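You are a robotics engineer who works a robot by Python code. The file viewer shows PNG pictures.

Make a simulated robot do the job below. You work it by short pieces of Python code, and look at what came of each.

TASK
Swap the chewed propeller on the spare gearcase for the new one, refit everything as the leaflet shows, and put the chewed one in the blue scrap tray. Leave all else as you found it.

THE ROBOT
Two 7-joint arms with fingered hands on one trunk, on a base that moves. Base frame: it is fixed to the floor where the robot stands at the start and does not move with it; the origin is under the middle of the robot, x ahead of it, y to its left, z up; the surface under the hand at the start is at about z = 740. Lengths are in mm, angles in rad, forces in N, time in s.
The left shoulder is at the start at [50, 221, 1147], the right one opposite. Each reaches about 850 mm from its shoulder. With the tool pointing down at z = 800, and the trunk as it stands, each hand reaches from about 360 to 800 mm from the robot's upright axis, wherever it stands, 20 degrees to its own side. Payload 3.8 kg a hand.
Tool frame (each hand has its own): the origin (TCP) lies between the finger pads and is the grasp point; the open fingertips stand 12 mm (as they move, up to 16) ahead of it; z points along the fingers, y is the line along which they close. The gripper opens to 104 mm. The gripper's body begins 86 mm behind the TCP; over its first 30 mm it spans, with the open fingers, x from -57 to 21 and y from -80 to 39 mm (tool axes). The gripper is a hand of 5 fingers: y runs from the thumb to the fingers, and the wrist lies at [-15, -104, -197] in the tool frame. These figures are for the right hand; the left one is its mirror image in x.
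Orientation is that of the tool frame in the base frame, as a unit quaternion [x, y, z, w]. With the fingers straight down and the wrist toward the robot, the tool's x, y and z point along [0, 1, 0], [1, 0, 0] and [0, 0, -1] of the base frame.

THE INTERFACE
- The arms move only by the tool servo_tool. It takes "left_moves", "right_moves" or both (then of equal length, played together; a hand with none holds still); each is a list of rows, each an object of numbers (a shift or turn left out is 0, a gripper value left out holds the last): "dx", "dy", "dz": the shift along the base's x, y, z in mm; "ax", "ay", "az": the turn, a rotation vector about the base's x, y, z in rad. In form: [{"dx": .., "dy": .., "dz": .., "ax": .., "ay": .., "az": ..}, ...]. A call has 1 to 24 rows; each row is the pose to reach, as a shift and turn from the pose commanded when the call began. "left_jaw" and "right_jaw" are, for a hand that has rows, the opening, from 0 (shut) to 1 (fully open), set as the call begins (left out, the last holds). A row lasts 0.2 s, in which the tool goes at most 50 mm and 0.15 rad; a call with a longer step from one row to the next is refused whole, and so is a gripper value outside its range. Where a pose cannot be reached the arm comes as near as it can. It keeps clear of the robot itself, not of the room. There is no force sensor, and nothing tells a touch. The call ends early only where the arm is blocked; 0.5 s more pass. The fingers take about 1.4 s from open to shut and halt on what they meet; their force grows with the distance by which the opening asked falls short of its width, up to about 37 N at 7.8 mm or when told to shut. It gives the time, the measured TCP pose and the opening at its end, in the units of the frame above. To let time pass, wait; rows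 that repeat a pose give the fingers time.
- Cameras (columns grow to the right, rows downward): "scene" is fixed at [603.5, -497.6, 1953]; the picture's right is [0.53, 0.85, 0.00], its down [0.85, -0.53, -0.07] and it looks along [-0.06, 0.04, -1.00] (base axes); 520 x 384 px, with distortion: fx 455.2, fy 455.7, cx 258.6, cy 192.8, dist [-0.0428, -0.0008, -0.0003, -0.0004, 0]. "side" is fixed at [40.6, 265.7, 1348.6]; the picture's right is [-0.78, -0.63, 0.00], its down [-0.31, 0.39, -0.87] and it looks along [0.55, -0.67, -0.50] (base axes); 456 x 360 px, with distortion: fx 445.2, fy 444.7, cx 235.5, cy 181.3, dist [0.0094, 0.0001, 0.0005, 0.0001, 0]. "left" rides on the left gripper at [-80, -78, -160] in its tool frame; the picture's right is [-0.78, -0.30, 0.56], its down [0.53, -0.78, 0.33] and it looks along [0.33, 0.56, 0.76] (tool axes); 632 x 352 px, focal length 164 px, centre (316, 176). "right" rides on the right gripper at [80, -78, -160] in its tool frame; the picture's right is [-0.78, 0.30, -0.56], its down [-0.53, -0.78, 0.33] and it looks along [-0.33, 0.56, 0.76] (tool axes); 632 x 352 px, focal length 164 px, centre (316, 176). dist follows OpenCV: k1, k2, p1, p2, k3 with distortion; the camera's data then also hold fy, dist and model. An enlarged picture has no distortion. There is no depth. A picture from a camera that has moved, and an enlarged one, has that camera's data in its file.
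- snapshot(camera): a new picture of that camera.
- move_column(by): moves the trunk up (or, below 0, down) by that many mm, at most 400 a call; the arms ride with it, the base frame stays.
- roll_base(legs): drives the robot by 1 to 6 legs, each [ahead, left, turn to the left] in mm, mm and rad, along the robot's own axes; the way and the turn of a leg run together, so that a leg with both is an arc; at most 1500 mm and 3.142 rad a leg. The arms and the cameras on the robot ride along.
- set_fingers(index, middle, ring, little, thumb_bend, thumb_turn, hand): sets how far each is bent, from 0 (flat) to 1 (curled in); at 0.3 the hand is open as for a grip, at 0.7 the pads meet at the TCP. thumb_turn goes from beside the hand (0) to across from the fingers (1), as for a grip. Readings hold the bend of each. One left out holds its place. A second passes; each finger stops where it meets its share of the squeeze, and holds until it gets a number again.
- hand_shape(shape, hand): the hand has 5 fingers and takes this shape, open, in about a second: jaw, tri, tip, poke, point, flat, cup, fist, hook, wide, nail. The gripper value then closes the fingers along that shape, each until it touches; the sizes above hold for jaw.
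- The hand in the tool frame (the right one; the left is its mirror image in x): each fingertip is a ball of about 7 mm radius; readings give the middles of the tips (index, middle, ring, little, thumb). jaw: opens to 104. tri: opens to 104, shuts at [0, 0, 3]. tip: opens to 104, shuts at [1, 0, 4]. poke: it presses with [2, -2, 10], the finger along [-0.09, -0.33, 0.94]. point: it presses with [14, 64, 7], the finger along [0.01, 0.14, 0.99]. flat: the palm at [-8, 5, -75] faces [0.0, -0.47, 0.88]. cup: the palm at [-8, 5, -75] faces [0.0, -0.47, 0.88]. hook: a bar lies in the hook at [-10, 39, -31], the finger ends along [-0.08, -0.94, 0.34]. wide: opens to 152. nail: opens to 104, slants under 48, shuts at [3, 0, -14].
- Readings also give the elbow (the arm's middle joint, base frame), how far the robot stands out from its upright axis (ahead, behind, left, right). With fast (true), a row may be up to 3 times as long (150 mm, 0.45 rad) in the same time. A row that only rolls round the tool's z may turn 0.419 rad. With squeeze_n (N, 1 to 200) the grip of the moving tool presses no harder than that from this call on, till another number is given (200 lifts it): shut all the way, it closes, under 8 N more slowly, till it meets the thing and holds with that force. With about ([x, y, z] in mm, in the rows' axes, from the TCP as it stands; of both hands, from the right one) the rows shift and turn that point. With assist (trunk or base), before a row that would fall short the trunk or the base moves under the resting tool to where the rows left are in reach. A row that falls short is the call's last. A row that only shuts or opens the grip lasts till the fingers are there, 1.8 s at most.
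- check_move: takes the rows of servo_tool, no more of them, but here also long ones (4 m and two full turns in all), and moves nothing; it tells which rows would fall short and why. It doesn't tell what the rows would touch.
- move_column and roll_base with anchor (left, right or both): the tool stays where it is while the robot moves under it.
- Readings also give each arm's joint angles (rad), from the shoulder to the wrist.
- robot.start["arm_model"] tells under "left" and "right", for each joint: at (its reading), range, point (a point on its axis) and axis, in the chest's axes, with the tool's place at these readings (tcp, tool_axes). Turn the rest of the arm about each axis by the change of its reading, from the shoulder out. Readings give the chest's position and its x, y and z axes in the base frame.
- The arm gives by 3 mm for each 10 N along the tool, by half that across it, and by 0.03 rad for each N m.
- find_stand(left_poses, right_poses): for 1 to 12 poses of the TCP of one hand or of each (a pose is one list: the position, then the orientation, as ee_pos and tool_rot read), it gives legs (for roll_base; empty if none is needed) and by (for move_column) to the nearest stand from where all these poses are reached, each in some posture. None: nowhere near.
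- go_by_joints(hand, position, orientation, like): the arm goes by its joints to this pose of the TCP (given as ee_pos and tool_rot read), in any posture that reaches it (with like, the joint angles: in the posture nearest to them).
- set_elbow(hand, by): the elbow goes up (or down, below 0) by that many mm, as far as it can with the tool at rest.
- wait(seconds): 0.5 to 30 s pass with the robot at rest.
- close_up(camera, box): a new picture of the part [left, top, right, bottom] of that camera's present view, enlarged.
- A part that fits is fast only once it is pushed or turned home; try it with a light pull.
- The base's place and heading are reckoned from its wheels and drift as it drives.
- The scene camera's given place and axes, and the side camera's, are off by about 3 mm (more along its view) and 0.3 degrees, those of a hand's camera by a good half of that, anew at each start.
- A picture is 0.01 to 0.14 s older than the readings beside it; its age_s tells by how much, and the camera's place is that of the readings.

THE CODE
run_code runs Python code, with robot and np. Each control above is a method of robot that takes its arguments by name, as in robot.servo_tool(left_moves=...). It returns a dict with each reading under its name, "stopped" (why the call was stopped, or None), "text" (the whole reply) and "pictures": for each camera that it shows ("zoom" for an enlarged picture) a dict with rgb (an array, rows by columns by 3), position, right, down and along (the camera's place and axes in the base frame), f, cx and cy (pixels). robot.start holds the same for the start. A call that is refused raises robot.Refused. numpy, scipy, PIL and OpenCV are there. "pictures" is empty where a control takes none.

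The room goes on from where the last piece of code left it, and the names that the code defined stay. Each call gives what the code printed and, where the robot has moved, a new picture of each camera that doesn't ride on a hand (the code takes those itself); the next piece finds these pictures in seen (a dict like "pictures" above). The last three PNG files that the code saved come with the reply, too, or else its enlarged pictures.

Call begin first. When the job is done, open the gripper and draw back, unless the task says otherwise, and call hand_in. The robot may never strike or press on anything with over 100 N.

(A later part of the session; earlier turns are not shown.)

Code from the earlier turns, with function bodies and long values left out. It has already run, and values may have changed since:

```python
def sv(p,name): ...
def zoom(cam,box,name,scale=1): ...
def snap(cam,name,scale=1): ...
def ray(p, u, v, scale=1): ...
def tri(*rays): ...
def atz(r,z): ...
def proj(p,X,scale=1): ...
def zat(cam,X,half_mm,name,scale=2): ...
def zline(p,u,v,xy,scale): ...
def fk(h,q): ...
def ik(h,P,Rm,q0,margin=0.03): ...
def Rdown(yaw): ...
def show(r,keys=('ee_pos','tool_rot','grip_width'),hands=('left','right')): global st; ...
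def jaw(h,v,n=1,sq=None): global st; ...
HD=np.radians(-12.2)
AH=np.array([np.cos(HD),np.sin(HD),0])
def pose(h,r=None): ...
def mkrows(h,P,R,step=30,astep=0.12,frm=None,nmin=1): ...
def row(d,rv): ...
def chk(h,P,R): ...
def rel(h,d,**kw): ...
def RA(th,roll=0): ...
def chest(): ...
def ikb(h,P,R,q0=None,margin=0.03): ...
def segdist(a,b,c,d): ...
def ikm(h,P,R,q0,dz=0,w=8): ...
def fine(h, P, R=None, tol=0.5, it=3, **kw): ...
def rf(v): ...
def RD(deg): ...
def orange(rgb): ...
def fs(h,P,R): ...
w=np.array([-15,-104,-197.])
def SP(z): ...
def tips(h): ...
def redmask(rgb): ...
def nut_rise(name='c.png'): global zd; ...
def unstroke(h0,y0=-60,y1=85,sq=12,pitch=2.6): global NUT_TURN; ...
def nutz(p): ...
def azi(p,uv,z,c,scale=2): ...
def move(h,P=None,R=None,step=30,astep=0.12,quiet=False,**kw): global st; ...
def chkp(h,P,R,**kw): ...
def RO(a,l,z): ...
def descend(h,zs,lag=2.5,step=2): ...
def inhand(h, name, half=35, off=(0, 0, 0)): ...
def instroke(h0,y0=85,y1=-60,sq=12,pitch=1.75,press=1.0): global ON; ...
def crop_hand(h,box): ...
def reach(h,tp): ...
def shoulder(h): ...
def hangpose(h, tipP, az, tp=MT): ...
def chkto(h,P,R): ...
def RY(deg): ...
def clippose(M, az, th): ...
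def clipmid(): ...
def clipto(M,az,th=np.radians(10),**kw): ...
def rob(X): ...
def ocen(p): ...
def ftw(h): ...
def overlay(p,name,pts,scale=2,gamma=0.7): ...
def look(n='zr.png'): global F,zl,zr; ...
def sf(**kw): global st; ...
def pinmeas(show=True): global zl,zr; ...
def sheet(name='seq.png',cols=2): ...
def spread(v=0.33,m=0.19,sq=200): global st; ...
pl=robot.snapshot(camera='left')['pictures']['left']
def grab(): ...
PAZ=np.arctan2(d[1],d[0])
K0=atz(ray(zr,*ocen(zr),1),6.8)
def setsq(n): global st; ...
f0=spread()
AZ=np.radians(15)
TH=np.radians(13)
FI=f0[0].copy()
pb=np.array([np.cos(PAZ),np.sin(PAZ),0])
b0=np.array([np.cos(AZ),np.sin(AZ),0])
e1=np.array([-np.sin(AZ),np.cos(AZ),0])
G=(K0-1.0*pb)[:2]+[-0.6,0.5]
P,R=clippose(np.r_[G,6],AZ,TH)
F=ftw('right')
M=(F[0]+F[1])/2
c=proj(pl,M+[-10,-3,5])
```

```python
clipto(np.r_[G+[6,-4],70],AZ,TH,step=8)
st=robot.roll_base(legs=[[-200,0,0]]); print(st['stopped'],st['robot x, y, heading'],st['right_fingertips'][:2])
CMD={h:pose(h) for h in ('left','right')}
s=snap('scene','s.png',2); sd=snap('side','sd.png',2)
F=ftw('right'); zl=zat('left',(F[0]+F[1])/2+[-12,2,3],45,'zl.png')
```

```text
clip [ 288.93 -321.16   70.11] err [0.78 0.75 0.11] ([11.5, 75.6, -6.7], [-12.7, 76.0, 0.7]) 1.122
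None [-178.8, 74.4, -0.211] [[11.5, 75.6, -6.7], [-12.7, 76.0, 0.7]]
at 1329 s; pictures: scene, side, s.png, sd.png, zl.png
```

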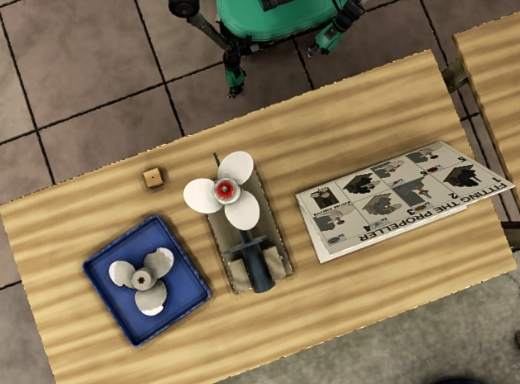

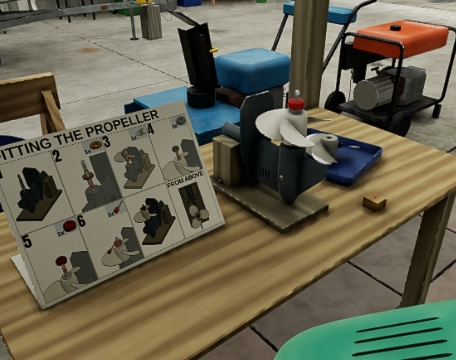

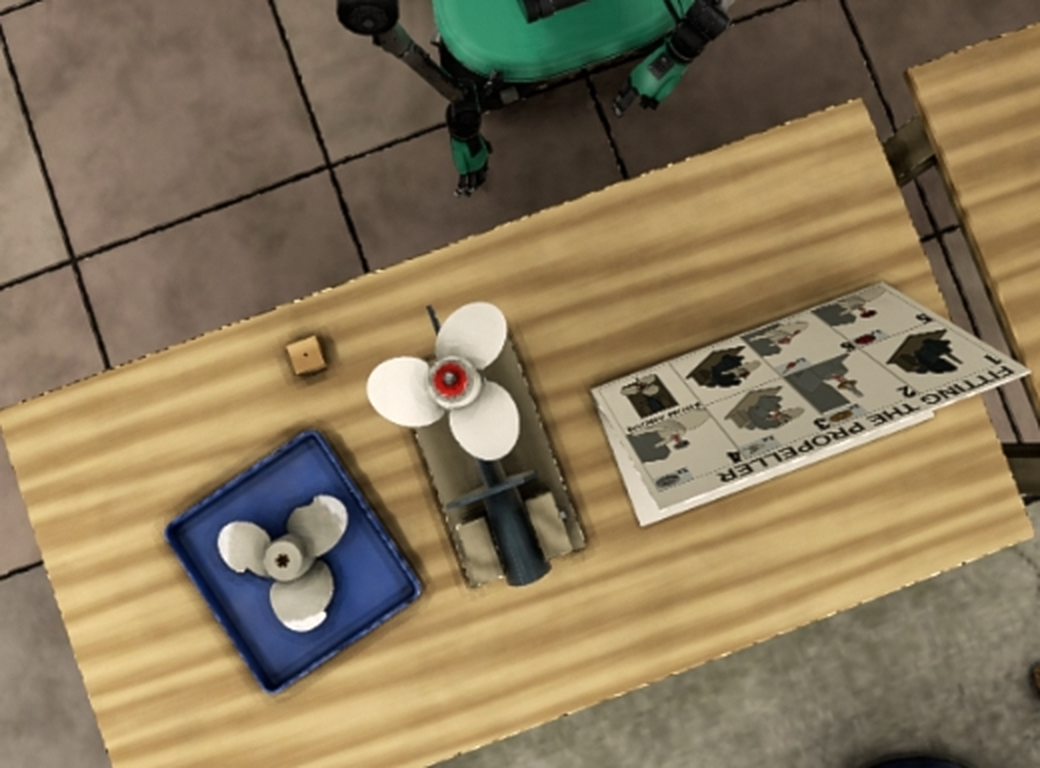

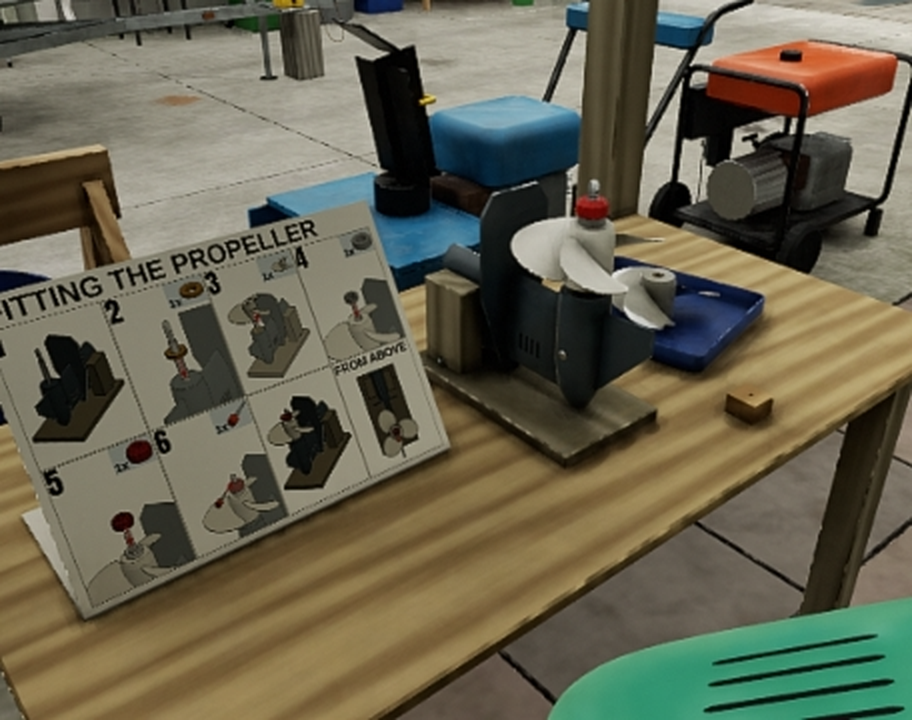

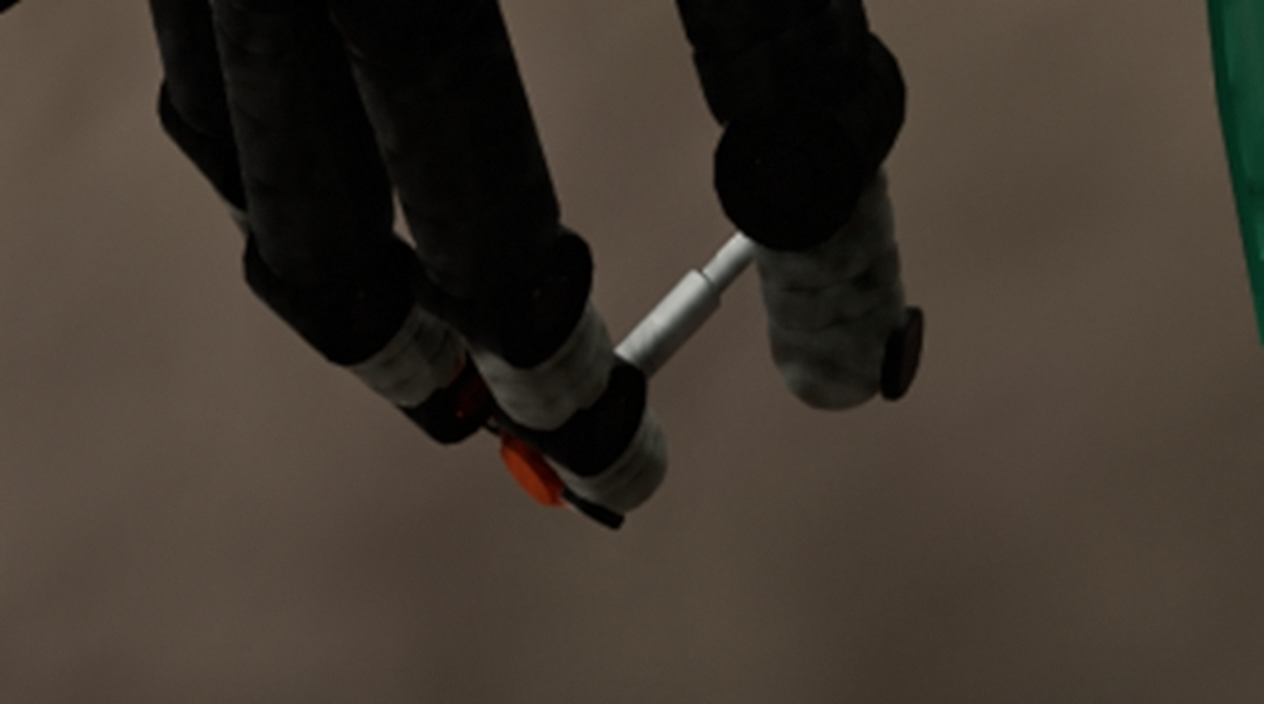

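```python
for uv in ((592,390),(880,283),(365,272),(860,100),(650,275),(700,255)):
    X=atz(ray(s,*uv,2),745); print(uv,X,rob(X))
hd=st['robot x, y, heading'][2]
print(np.degrees(AZ-hd))
print(chkto('left',RO(420,200,420),RY(-20)))
move('left',RO(420,200,420),RY(-20),step=30)
M1=RO(420,-290,250); M2=RO(440,-290,400); AZ1=hd+np.radians(0)
print(chkto('right',*clippose(M1,AZ1,TH)),chkto('right',*clippose(M2,AZ1,TH)))
clipto(M1,AZ1,TH,step=18,astep=0.06); clipto(M2,AZ1,TH,step=18,astep=0.06)
print(st['stands out'],st['right_joint angles'],rob(st['right_elbow']))
F=ftw('right'); zr=zat('right',(F[0]+F[1])/2,45,'zr.png')
```

```text
(592, 390) [ 589.64 -372.39  745.  ] [ 845.  -275.9  745. ]
(880, 283) [674.45  35.54 745.  ] [842.5 140.7 745. ]
(365, 272) [ 293.77 -545.86  745.  ] [ 592.  -507.5  745. ]
(860, 100) [448.91 154.4  745.  ] [597.  209.7 745. ]
(650, 275) [ 500.47 -223.42  745.  ] [ 726.6 -149.   745. ]
(700, 255) [ 513.28 -151.4   745.  ] [724.  -75.8 745. ]
27.08940947726037
every row is in reach
left t=1333.2 pos [275.3 179.9 421.3] err [ 1.53 -2.1   1.3 ] roterr [ 0.06 -0.1  -0.11] w 96.7
every row is in reach every row is in reach
clip [ 172.9  -296.91  251.09] err [1.25 0.32 1.09] ([11.5, 75.6, -6.7], [-12.7, 76.0, 0.7]) 1.862
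clip [ 192.45 -299.84  399.51] err [ 1.24  1.58 -0.49] ([11.5, 75.6, -6.7], [-12.7, 76.0, 0.7]) 2.29
[499.0, 368.0, 543.0, 566.0] [0.686, 1.262, -0.866, 2.29, 0.604, -1.436, 0.942] [ 190.6 -492.7  764.6]
at 1339 s; pictures: scene, side, zr.png
```

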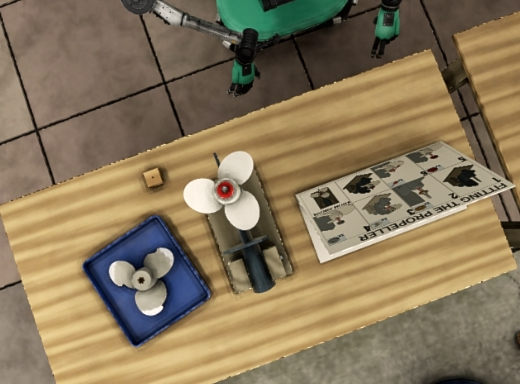

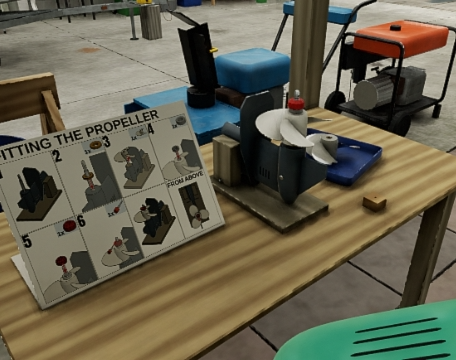

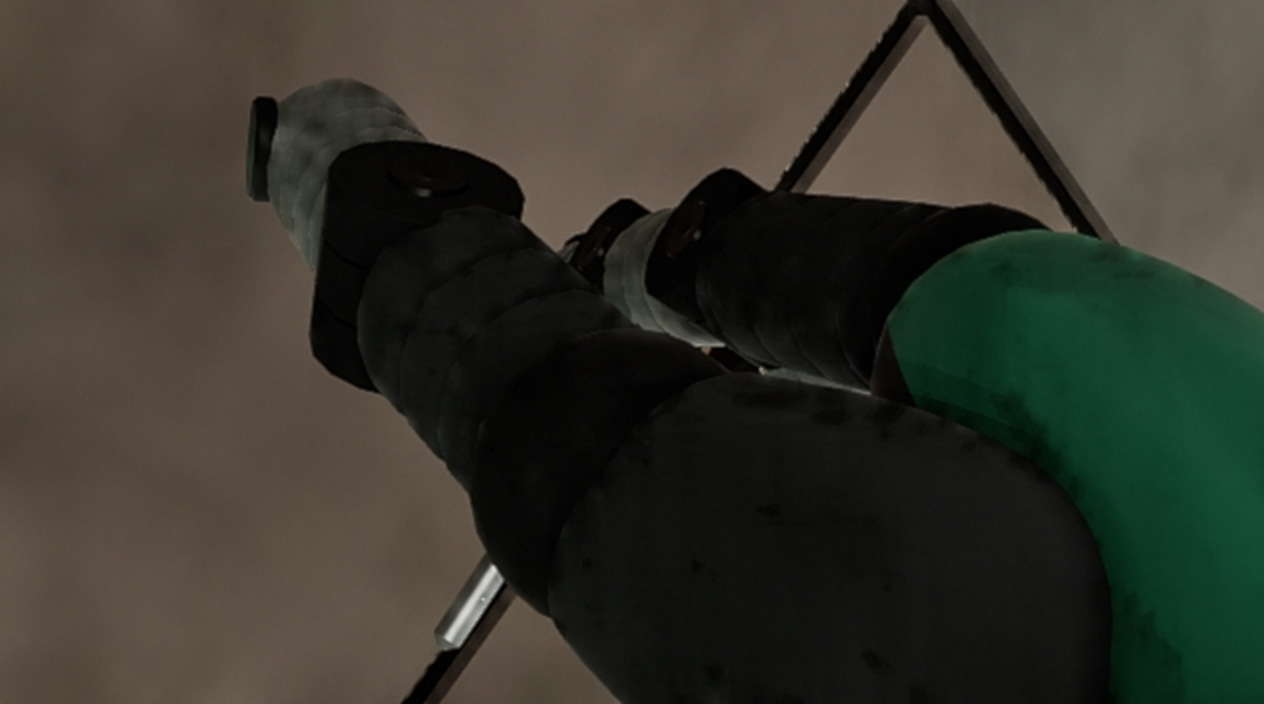

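```python
st=robot.roll_base(legs=[[0,-140,0]]); print(st['stopped'],st['robot x, y, heading'])
st=robot.move_column(by=400); print(st['stopped'],st['text'][:300])
CMD={h:pose(h) for h in ('left','right')}
print(rob(clipmid()),rob(pose('left')[0]),st['chest position'],st['trunk travel left (down, up)'],st['right_fingertips'][:2],st['stands out'])
F=ftw('right'); zr=zat('right',(F[0]+F[1])/2,45,'zr.png')
```

```text
None [-207.0, -58.2, -0.206]
None t: 1351.8
left_ee_pos: [246.0, 45.4, 821.0]
left_tool_rot: [0.875, 0.484, 0.001, -0.002]
left_grip_width: 96.7
left_shape: tri
left_bend: [0.31, 0.3, 0.95, 0.96, 0.34, 0.97]
left_fingertips: [[-9.3, 56.9, 3.2], [9.2, 58.8, 4.0], [24.8, -6.4, -55.1], [37.1, -8.2, -61.7], [0.4, -60.1, 1.0]]
left_joint
[ 439.5 -294.1  797.7] [422.1 194.  821. ] [-233.4, -55.3, 1330.0] [-400.0, 57.0] [[11.5, 75.6, -6.7], [-12.7, 76.0, 0.7]] [499.0, 368.0, 482.0, 494.0]
at 1352 s; pictures: scene, side, zr.png
```

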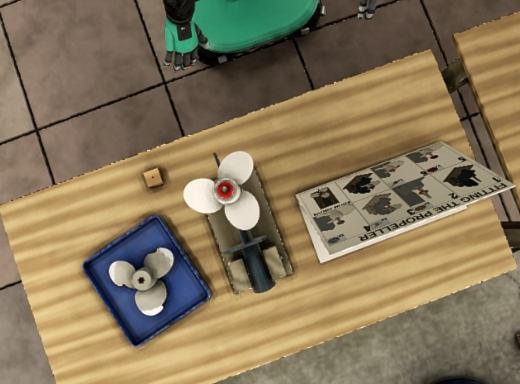

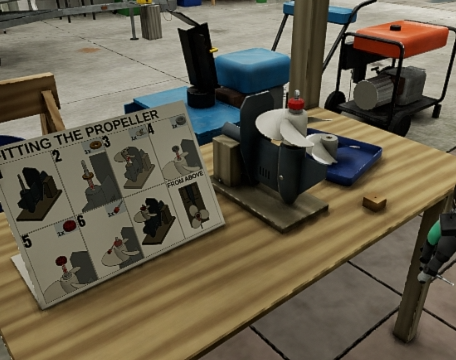

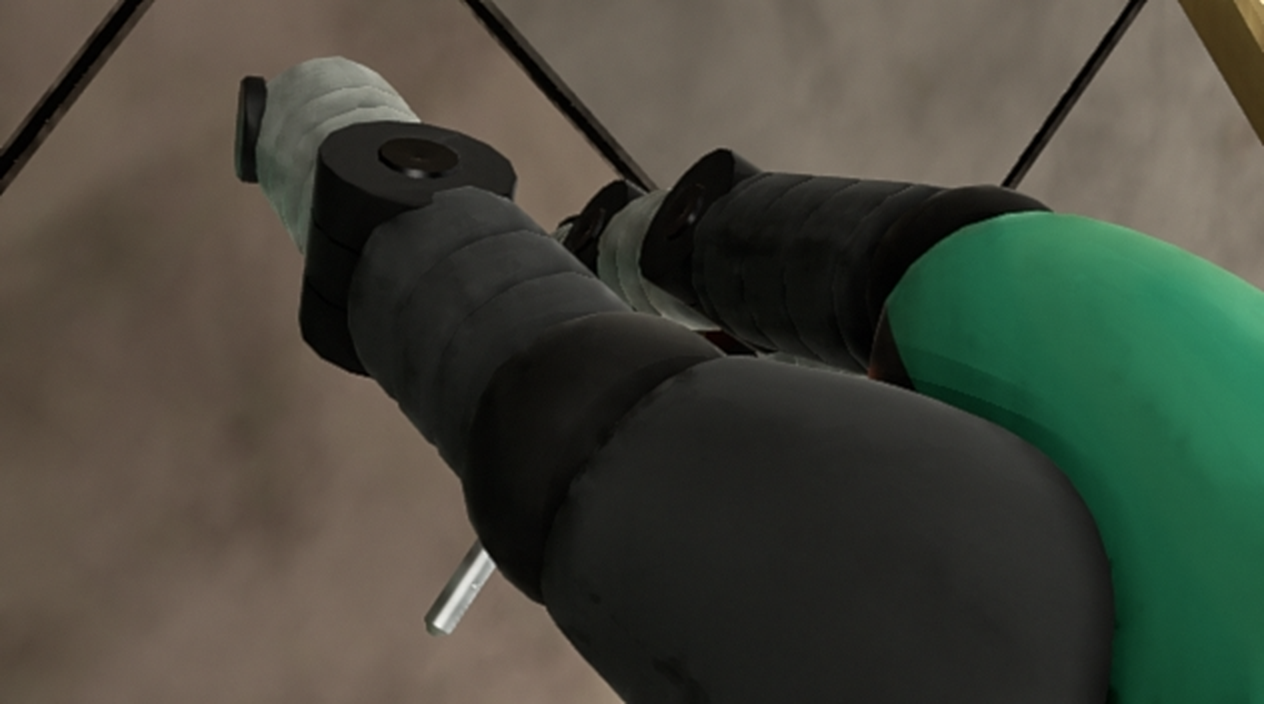

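```python
hd=st['robot x, y, heading'][2]
print(chkto('left',RO(420,330,900),RY(-45)))
move('left',RO(420,330,900),RY(-45),step=30)
AZ1=hd+np.radians(-20); M1=RO(500,-40,800)
print(chkto('right',*clippose(M1,AZ1,TH)))
clipto(M1,AZ1,TH,step=18,astep=0.06)
print(st['right_joint angles'],rob(st['right_elbow']))
st=robot.roll_base(legs=[[190,0,0]]); print(st['stopped'],st['robot x, y, heading'])
CMD={h:pose(h) for h in ('left','right')}
print(clipmid(),rob(clipmid()),st['right_fingertips'][:2])
F=ftw('right'); zl=zat('left',(F[0]+F[1])/2+[-12,2,-10],60,'zl.png'); s=snap('scene','s.png',2)
```

```text
every row is in reach
left t=1356.3 pos [271.3 179.8 900.8] err [-0.42  0.89  0.8 ] roterr [-0.26 -0.32 -0.2 ] w 96.7
every row is in reach
clip [ 275.73 -199.12  800.41] err [1.39 0.51 0.41] ([11.5, 75.6, -6.7], [-12.7, 76.0, 0.7]) 0.953
[0.709, -0.044, -0.935, 0.953, 0.302, -1.625, 1.019] [ 213.9 -187.8 1119.2]
None [-15.6, -97.9, -0.207]
[ 461.83 -236.99  801.65] [495.8 -38.  801.7] [[11.5, 75.6, -6.7], [-12.7, 76.0, 0.7]]
at 1363 s; pictures: scene, side, zl.png, s.png
```

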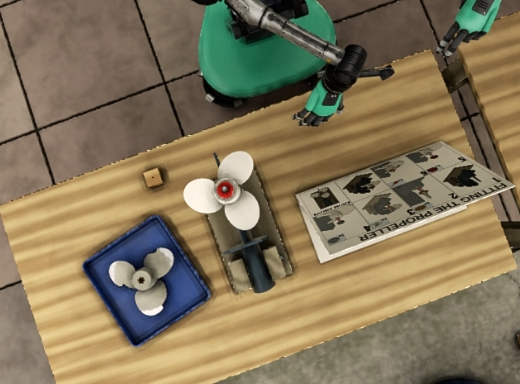

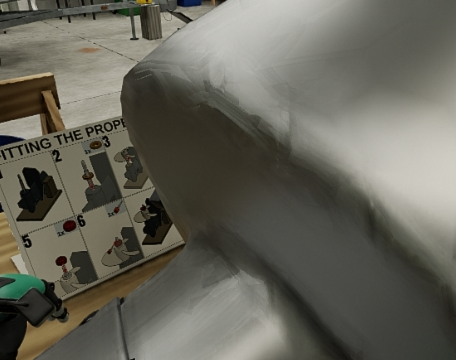

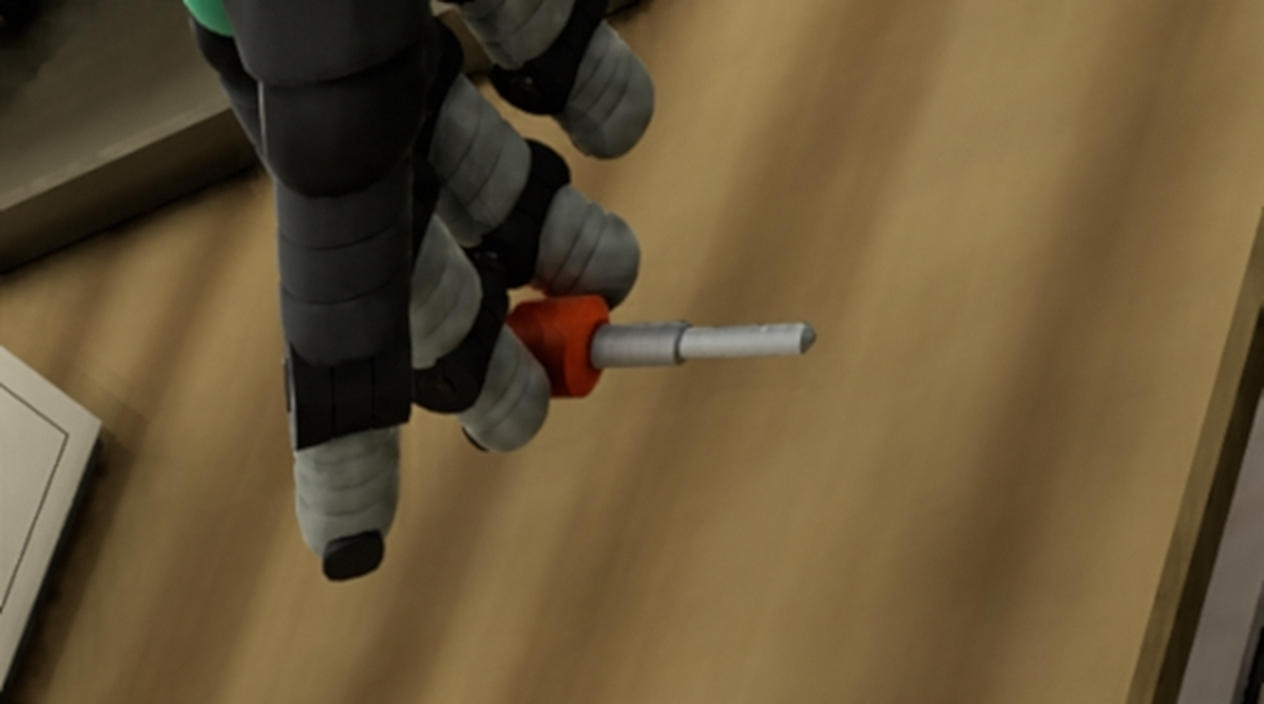

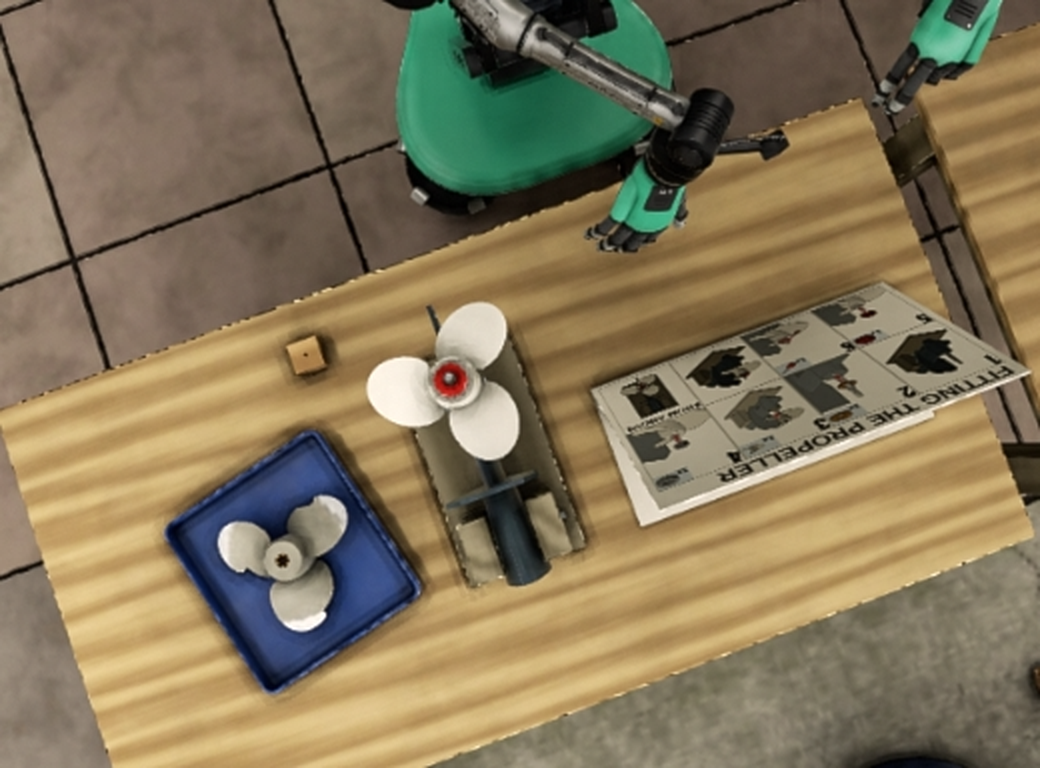

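```python
hd=st['robot x, y, heading'][2]; AZ=hd+np.radians(-15)
GT=RO(548,-45,0)[:2]
clipto(np.r_[GT,785],AZ,TH,step=10)
for z in (765,757,753,751):
    clipto(np.r_[GT,z],AZ,TH,step=3)
F=ftw('right'); zl=zat('left',(F[0]+F[1])/2+[-15,2,-3],45,'zl.png'); print(F[0],F[1])
```

```text
clip [ 511.41 -254.97  783.69] err [-0.04 -0.41 -1.31] ([11.5, 75.6, -6.7], [-12.7, 76.0, 0.7]) 0.428
!! None ['right hand out of reach, approached as far as the arm can: row 5 (row 5: the arm is stretched; short by 4.0 mm and 0.0 rad)']
right t=1368.4 pos [ 450.3 -222.8  809.7] err [-1.09 -0.82  8.33] roterr [ 0.15 -0.02 -0.04] w 46.7
clip [ 510.35 -255.34  773.27] err [-1.1  -0.77  8.27] ([11.5, 75.6, -6.7], [-12.7, 76.0, 0.7]) 0.206
!! None ['right hand out of reach, approached as far as the arm can: row 2 (row 2: the arm is stretched; short by 4.0 mm and 0.0 rad)']
right t=1368.9 pos [ 449.6 -223.9  807.8] err [-1.79 -1.92 14.43] roterr [-0.    0.01  0.01] w 46.7
clip [ 509.65 -256.49  771.42] err [-1.8  -1.92 14.42] ([11.5, 75.6, -6.7], [-12.7, 76.0, 0.7]) 0.206
!! None ['right hand out of reach, approached as far as the arm can: row 3 (row 3: the arm is stretched; short by 5.0 mm and 0.0 rad)']
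right t=1369.9 pos [ 448.  -222.2  804. ] err [-3.39 -0.22 14.63] roterr [-0.35 -0.23  0.22] w 46.7
clip [ 508.33 -254.78  768.08] err [-3.12 -0.22 15.08] ([11.5, 75.6, -6.7], [-12.7, 76.0, 0.7]) 0.176
!! None ['right hand out of reach, approached as far as the arm can: row 2 (row 2: the arm is stretched; short by 4.0 mm and 0.0 rad)']
right t=1370.4 pos [ 445.8 -223.3  800.6] err [-5.59 -1.32 13.23] roterr [-0.34 -0.07  0.11] w 46.7
clip [ 505.96 -255.99  764.5 ] err [-5.49 -1.42 13.5 ] ([11.5, 75.6, -6.7], [-12.7, 76.0, 0.7]) 0.171
[ 509.94 -246.93  765.67] [ 497.22 -268.81  765.63]
at 1371 s; pictures: scene, side, zl.png
```

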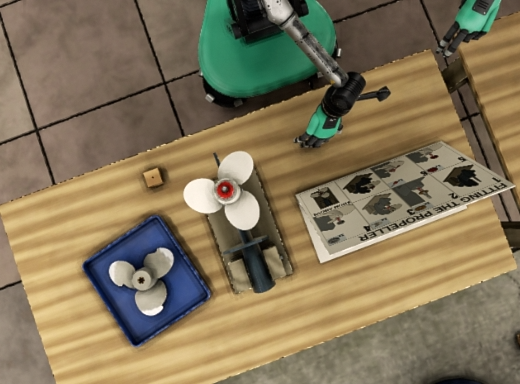

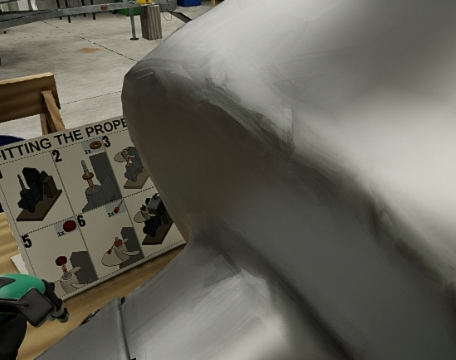

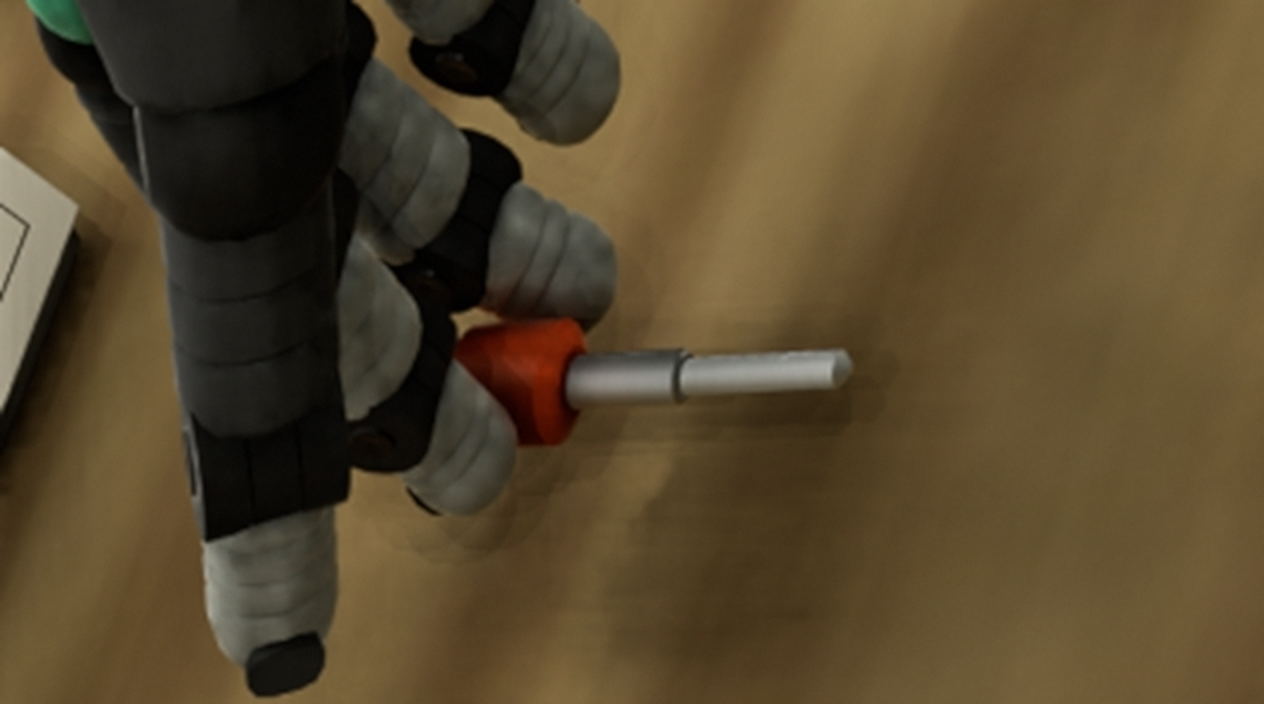

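```python
CMD={h:pose(h) for h in ('left','right')}
clipto(np.r_[GT-[10,0],795],AZ,TH,step=8)
st=robot.move_column(by=-110,anchor='both'); print(st['stopped'],st['chest position'],clipmid(),st['right_joint angles'])
CMD={h:pose(h) for h in ('left','right')}
print(chkto('right',*clippose(np.r_[GT,745],AZ,TH)))
for z in (775,760,755,752):
    if not clipto(np.r_[GT,z],AZ,TH,step=4): break
F=ftw('right'); zl=zat('left',(F[0]+F[1])/2+[-15,2,-3],45,'zl.png'); print(F[0],F[1])
```

```text
clip [ 500.21 -254.06  795.38] err [-1.24  0.5   0.38] ([11.5, 75.6, -6.7], [-12.7, 76.0, 0.7]) 0.684
None [-27.5, -98.6, 1217.3] [ 501.63 -253.47  797.  ] [1.119, 0.166, -1.281, 1.203, 0.815, -1.742, 1.124]
every row is in reach
clip [ 512.64 -255.01  772.52] err [ 1.19 -0.44 -2.48] ([11.5, 75.6, -6.7], [-12.7, 76.0, 0.7]) 1.091
clip [ 512.34 -254.21  758.52] err [ 0.89  0.36 -1.48] ([11.5, 75.6, -6.7], [-12.7, 76.0, 0.7]) 1.052
clip [ 512.64 -254.61  753.62] err [ 1.19 -0.04 -1.38] ([11.5, 75.6, -6.7], [-12.7, 76.0, 0.7]) 1.035
clip [ 513.34 -254.21  750.22] err [ 1.89  0.36 -1.78] ([11.5, 75.6, -6.7], [-12.7, 76.0, 0.7]) 1.03
[ 517.31 -245.15  751.49] [ 504.61 -267.04  751.22]
at 1382 s; pictures: scene, side, zl.png
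```

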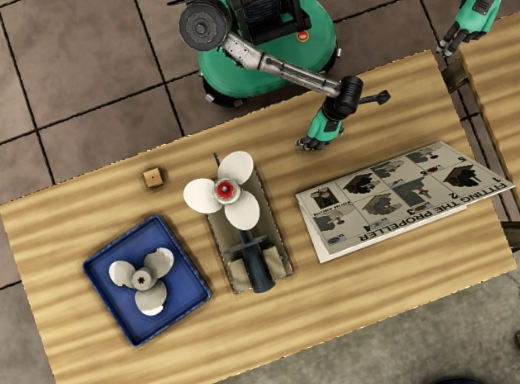

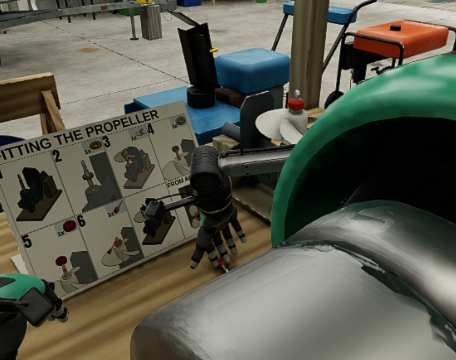

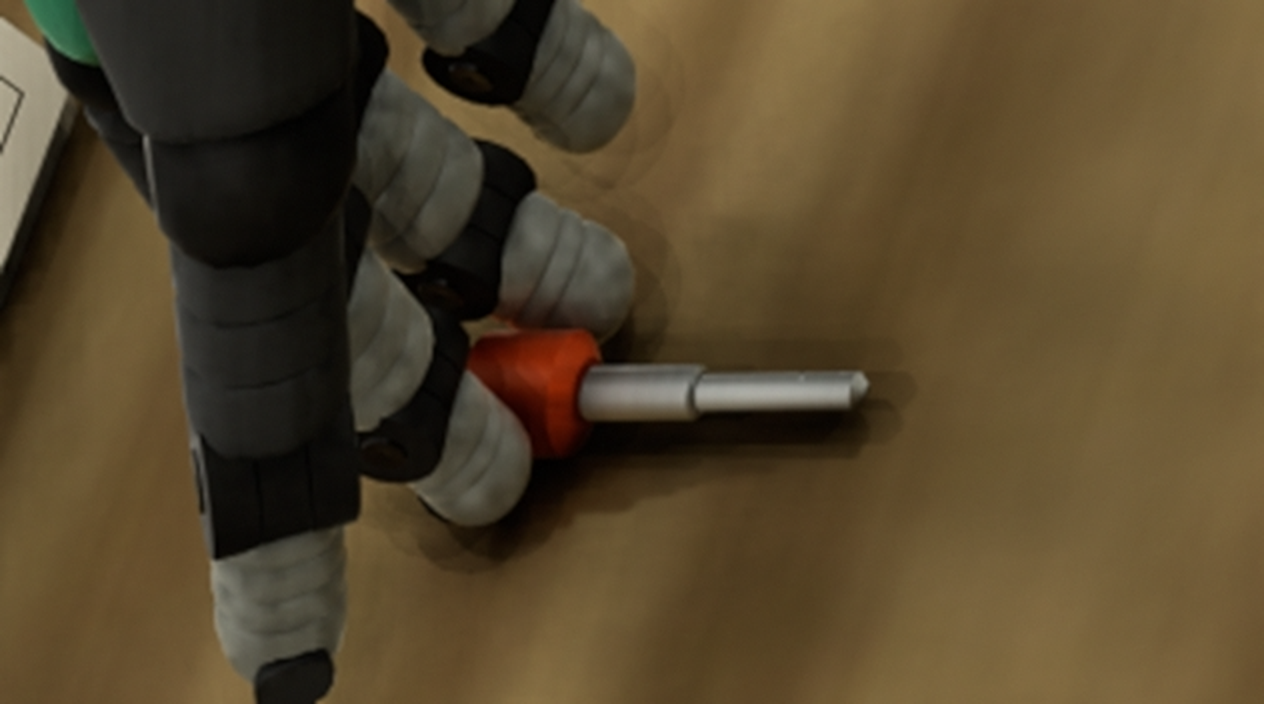

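```python
st=robot.servo_tool(right_moves=[{}],right_jaw=0.36,squeeze_n=8); st=robot.wait(seconds=1.0); print(st['right_fingertips'][:2])
zl=zat('left',(F[0]+F[1])/2+[-15,2,-3],45,'zl0.png')
clipto(np.r_[GT,770],AZ,TH,step=3)
clipto(np.r_[GT-[15,0],830],AZ,TH,step=12)
zl=zat('left',(F[0]+F[1])/2+[-15,2,-3],45,'zl.png')
KT=atz(ray(zl,*ocen(zl),1),747.8); print(KT)
```

```text
[[16.4, 79.3, -10.6], [-9.1, 87.1, -2.8]]
clip [ 511.16 -255.5   769.04] err [-0.29 -0.94 -0.96] ([16.4, 79.3, -10.6], [-9.1, 87.1, -2.8]) 1.086
clip [ 496.57 -255.52  828.82] err [ 0.11 -0.95 -1.18] ([16.4, 79.3, -10.6], [-9.1, 87.1, -2.8]) 1.295
[ 514.81 -252.21  747.8 ]
at 1390 s; pictures: scene, side, zl0.png, zl.png
```

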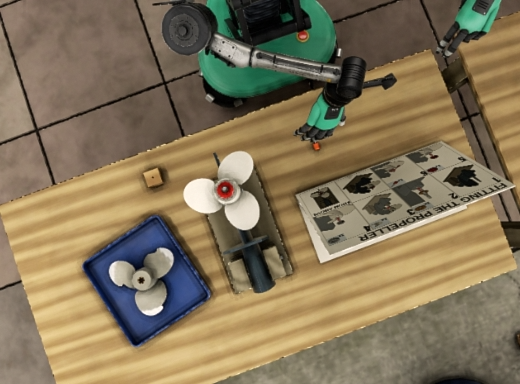

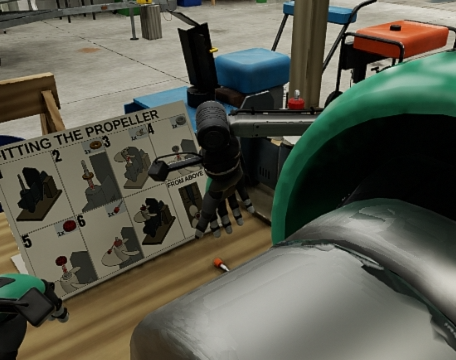

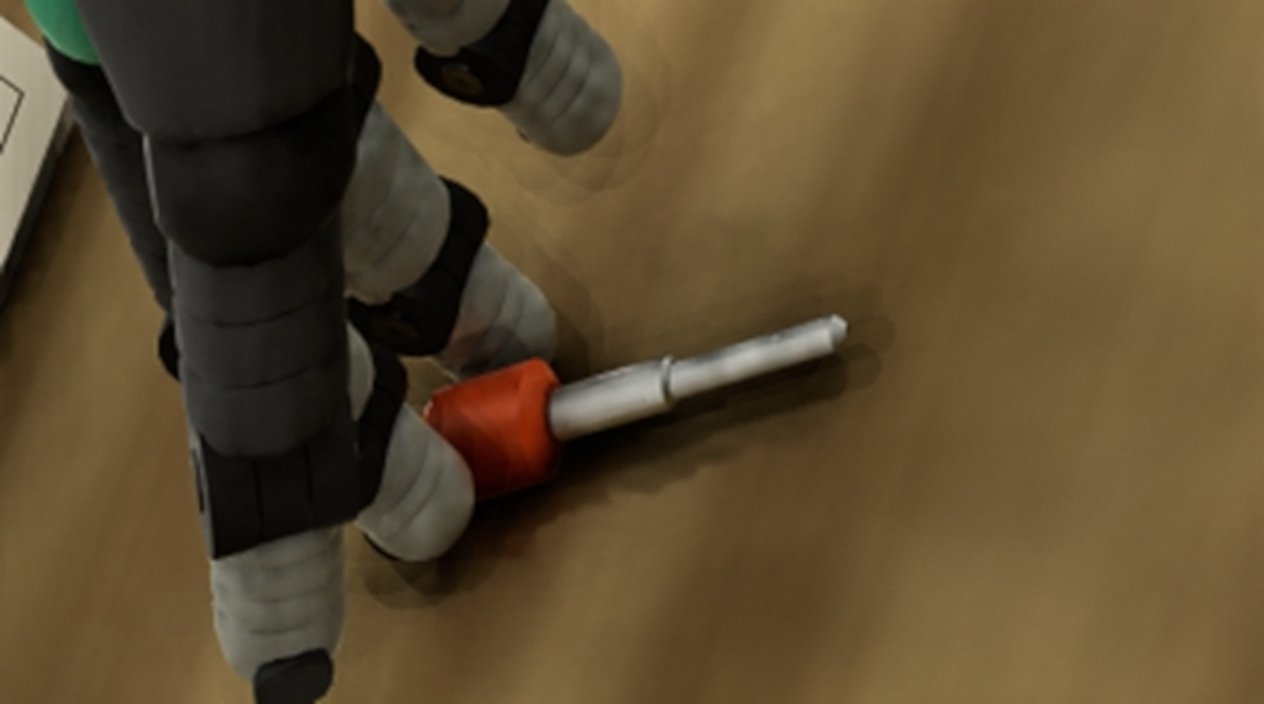

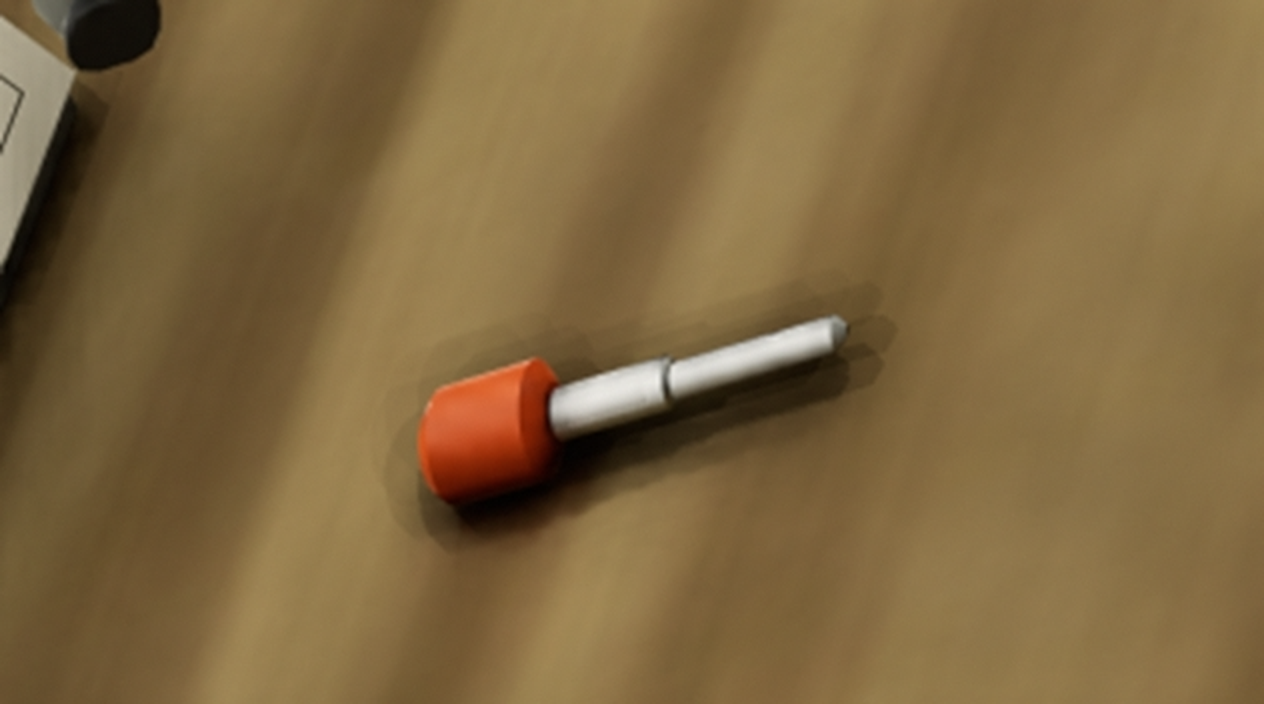

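```python
print(robot.start['arm_model']['right']['range'])
tpT=atz(ray(zl,845,330,2),746.5); d=KT-tpT; PAZ=np.arctan2(d[1],d[0]); print(tpT,np.degrees(PAZ),np.linalg.norm(d))
# tool x along the shank: yaw = PAZ+180-90
YP=PAZ+np.pi/2; RP=Rdown(YP); print(RP[:,0], -d/np.linalg.norm(d))
print(chkto('right',np.r_[KT[:2],840],RP))
RI=Rdown(HD-np.pi/2); print(RI[:,0],AH)
```

```text
[[-1.15192, 2.96706], [-0.40143, 2.56563], [-2.56563, 2.56563], [0.03491, 2.51327], [-2.86234, 2.86234], [-2.00713, 2.00713], [-3.00197, 3.00197]]
[ 468.67 -245.71  746.5 ] -8.01701450305903 46.61659617844924
[-0.99  0.14  0.  ] [-0.99  0.14 -0.03]
every row is in reach
[ 0.98 -0.21  0.  ] [ 0.98 -0.21  0.  ]
at 1392 s; pictures: scene, side
```

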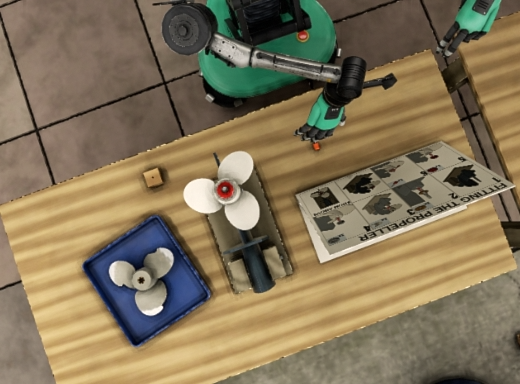

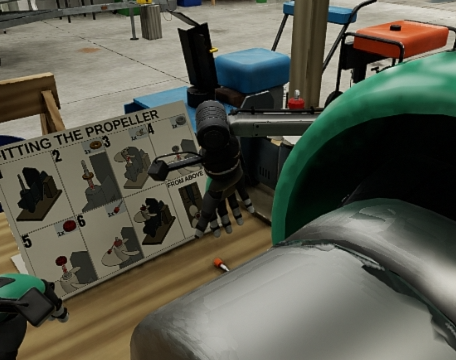

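```python
bl=[atz(ray(s,*uv,2),970) for uv in ((505,320),(497,305),(507,340),(518,420),(430,307))]; print(np.round(bl))
q0=np.array(st['right_joint angles'])
for P_,R_ in ((np.r_[KT[:2],752],RP),(np.r_[KT[:2],840],RP)):
    q,e,pts=ikm('right',P_,R_,q0); print(q.round(2),round(e,1),[p.round() for p in pts])
    el,wr=pts[1],pts[2]
    for B in bl[:3]:
        t=np.clip((B-el)@(wr-el)/((wr-el)@(wr-el)),0,1); print('  dist',np.linalg.norm(el+t*(wr-el)-B).round())
```

```text
[[ 478. -435.  970.]
 [ 459. -434.  970.]
 [ 497. -445.  970.]
 [ 577. -481.  970.]
 [ 422. -497.  970.]]
[ 1.03  0.13 -1.03  0.57  1.56 -1.15 -1.5 ] 0.5 [array([ -34., -323., 1217.]), array([ 206., -387., 1061.]), array([ 515., -358.,  949.])]
  dist 74.0
  dist 71.0
  dist 86.0
[ 1.11  0.32 -1.1   0.95  1.61 -1.22 -1.24] 0.1 [array([ -34., -323., 1217.]), array([ 199., -439., 1082.]), array([ 515., -358., 1037.])]
  dist 99.0
  dist 97.0
  dist 108.0
at 1392 s; pictures: none, as the robot has not moved
```

```python
move('right',RO(400,-60,900),RY(0),step=25)
st=robot.hand_shape(shape='tri',hand='right'); jaw('right',0.2,sq=10)
print(chkto('right',RO(380,-170,920),RY(30)))
move('right',RO(380,-170,920),RY(30),step=25)
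st=robot.move_column(by=-60,anchor='both'); print(st['stopped'],st['chest position'])
CMD={h:pose(h) for h in ('left','right')}
YP=PAZ-np.pi/2; RP=Rdown(YP)
print(chkto('left',np.r_[KT[:2],840],RP))
q,e,pts=ikm('left',np.r_[KT[:2],752],RP,np.array(st['left_joint angles'])); print(q.round(2),e,[p.round() for p in pts])
jaw('left',0.3,sq=10)
move('left',np.r_[KT[:2]+[-10,0],830],RP,step=25)
print(tips('left'))
zl=zat('left',KT+[-15,2,0],45,'zl.png'); zr=zat('right',KT+[-15,2,0],45,'zr.png')
```

```text
right t=1395.9 pos [ 362.6 -238.6  899.5] err [-0.83  0.13 -0.5 ] roterr [0.   0.   0.41] w 21.5
every row is in reach
right t=1400.7 pos [ 319.2 -343.4  920.3] err [-2.05 -1.13  0.3 ] roterr [-0.03  0.16  0.09] w 19.8
None [-12.0, -101.6, 1157.3]
every row is in reach
[ 1.13  0.2  -1.17  0.97  1.49 -1.05 -0.99] 0.09434276748141422 [array([  71.,  107., 1152.]), array([ 323.,   87., 1003.]), array([ 544., -151.,  949.])]
left t=1409.4 pos [ 503.9 -253.8  829.2] err [-0.91 -1.59 -0.8 ] roterr [ 0.12  0.11 -0.01] w 31.1
(31.1, [-8.4, 23.1, 3.8], [9.3, 22.0, 4.1], [-0.1, -24.0, 3.2])
at 1409 s; pictures: scene, side, zl.png, zr.png
```

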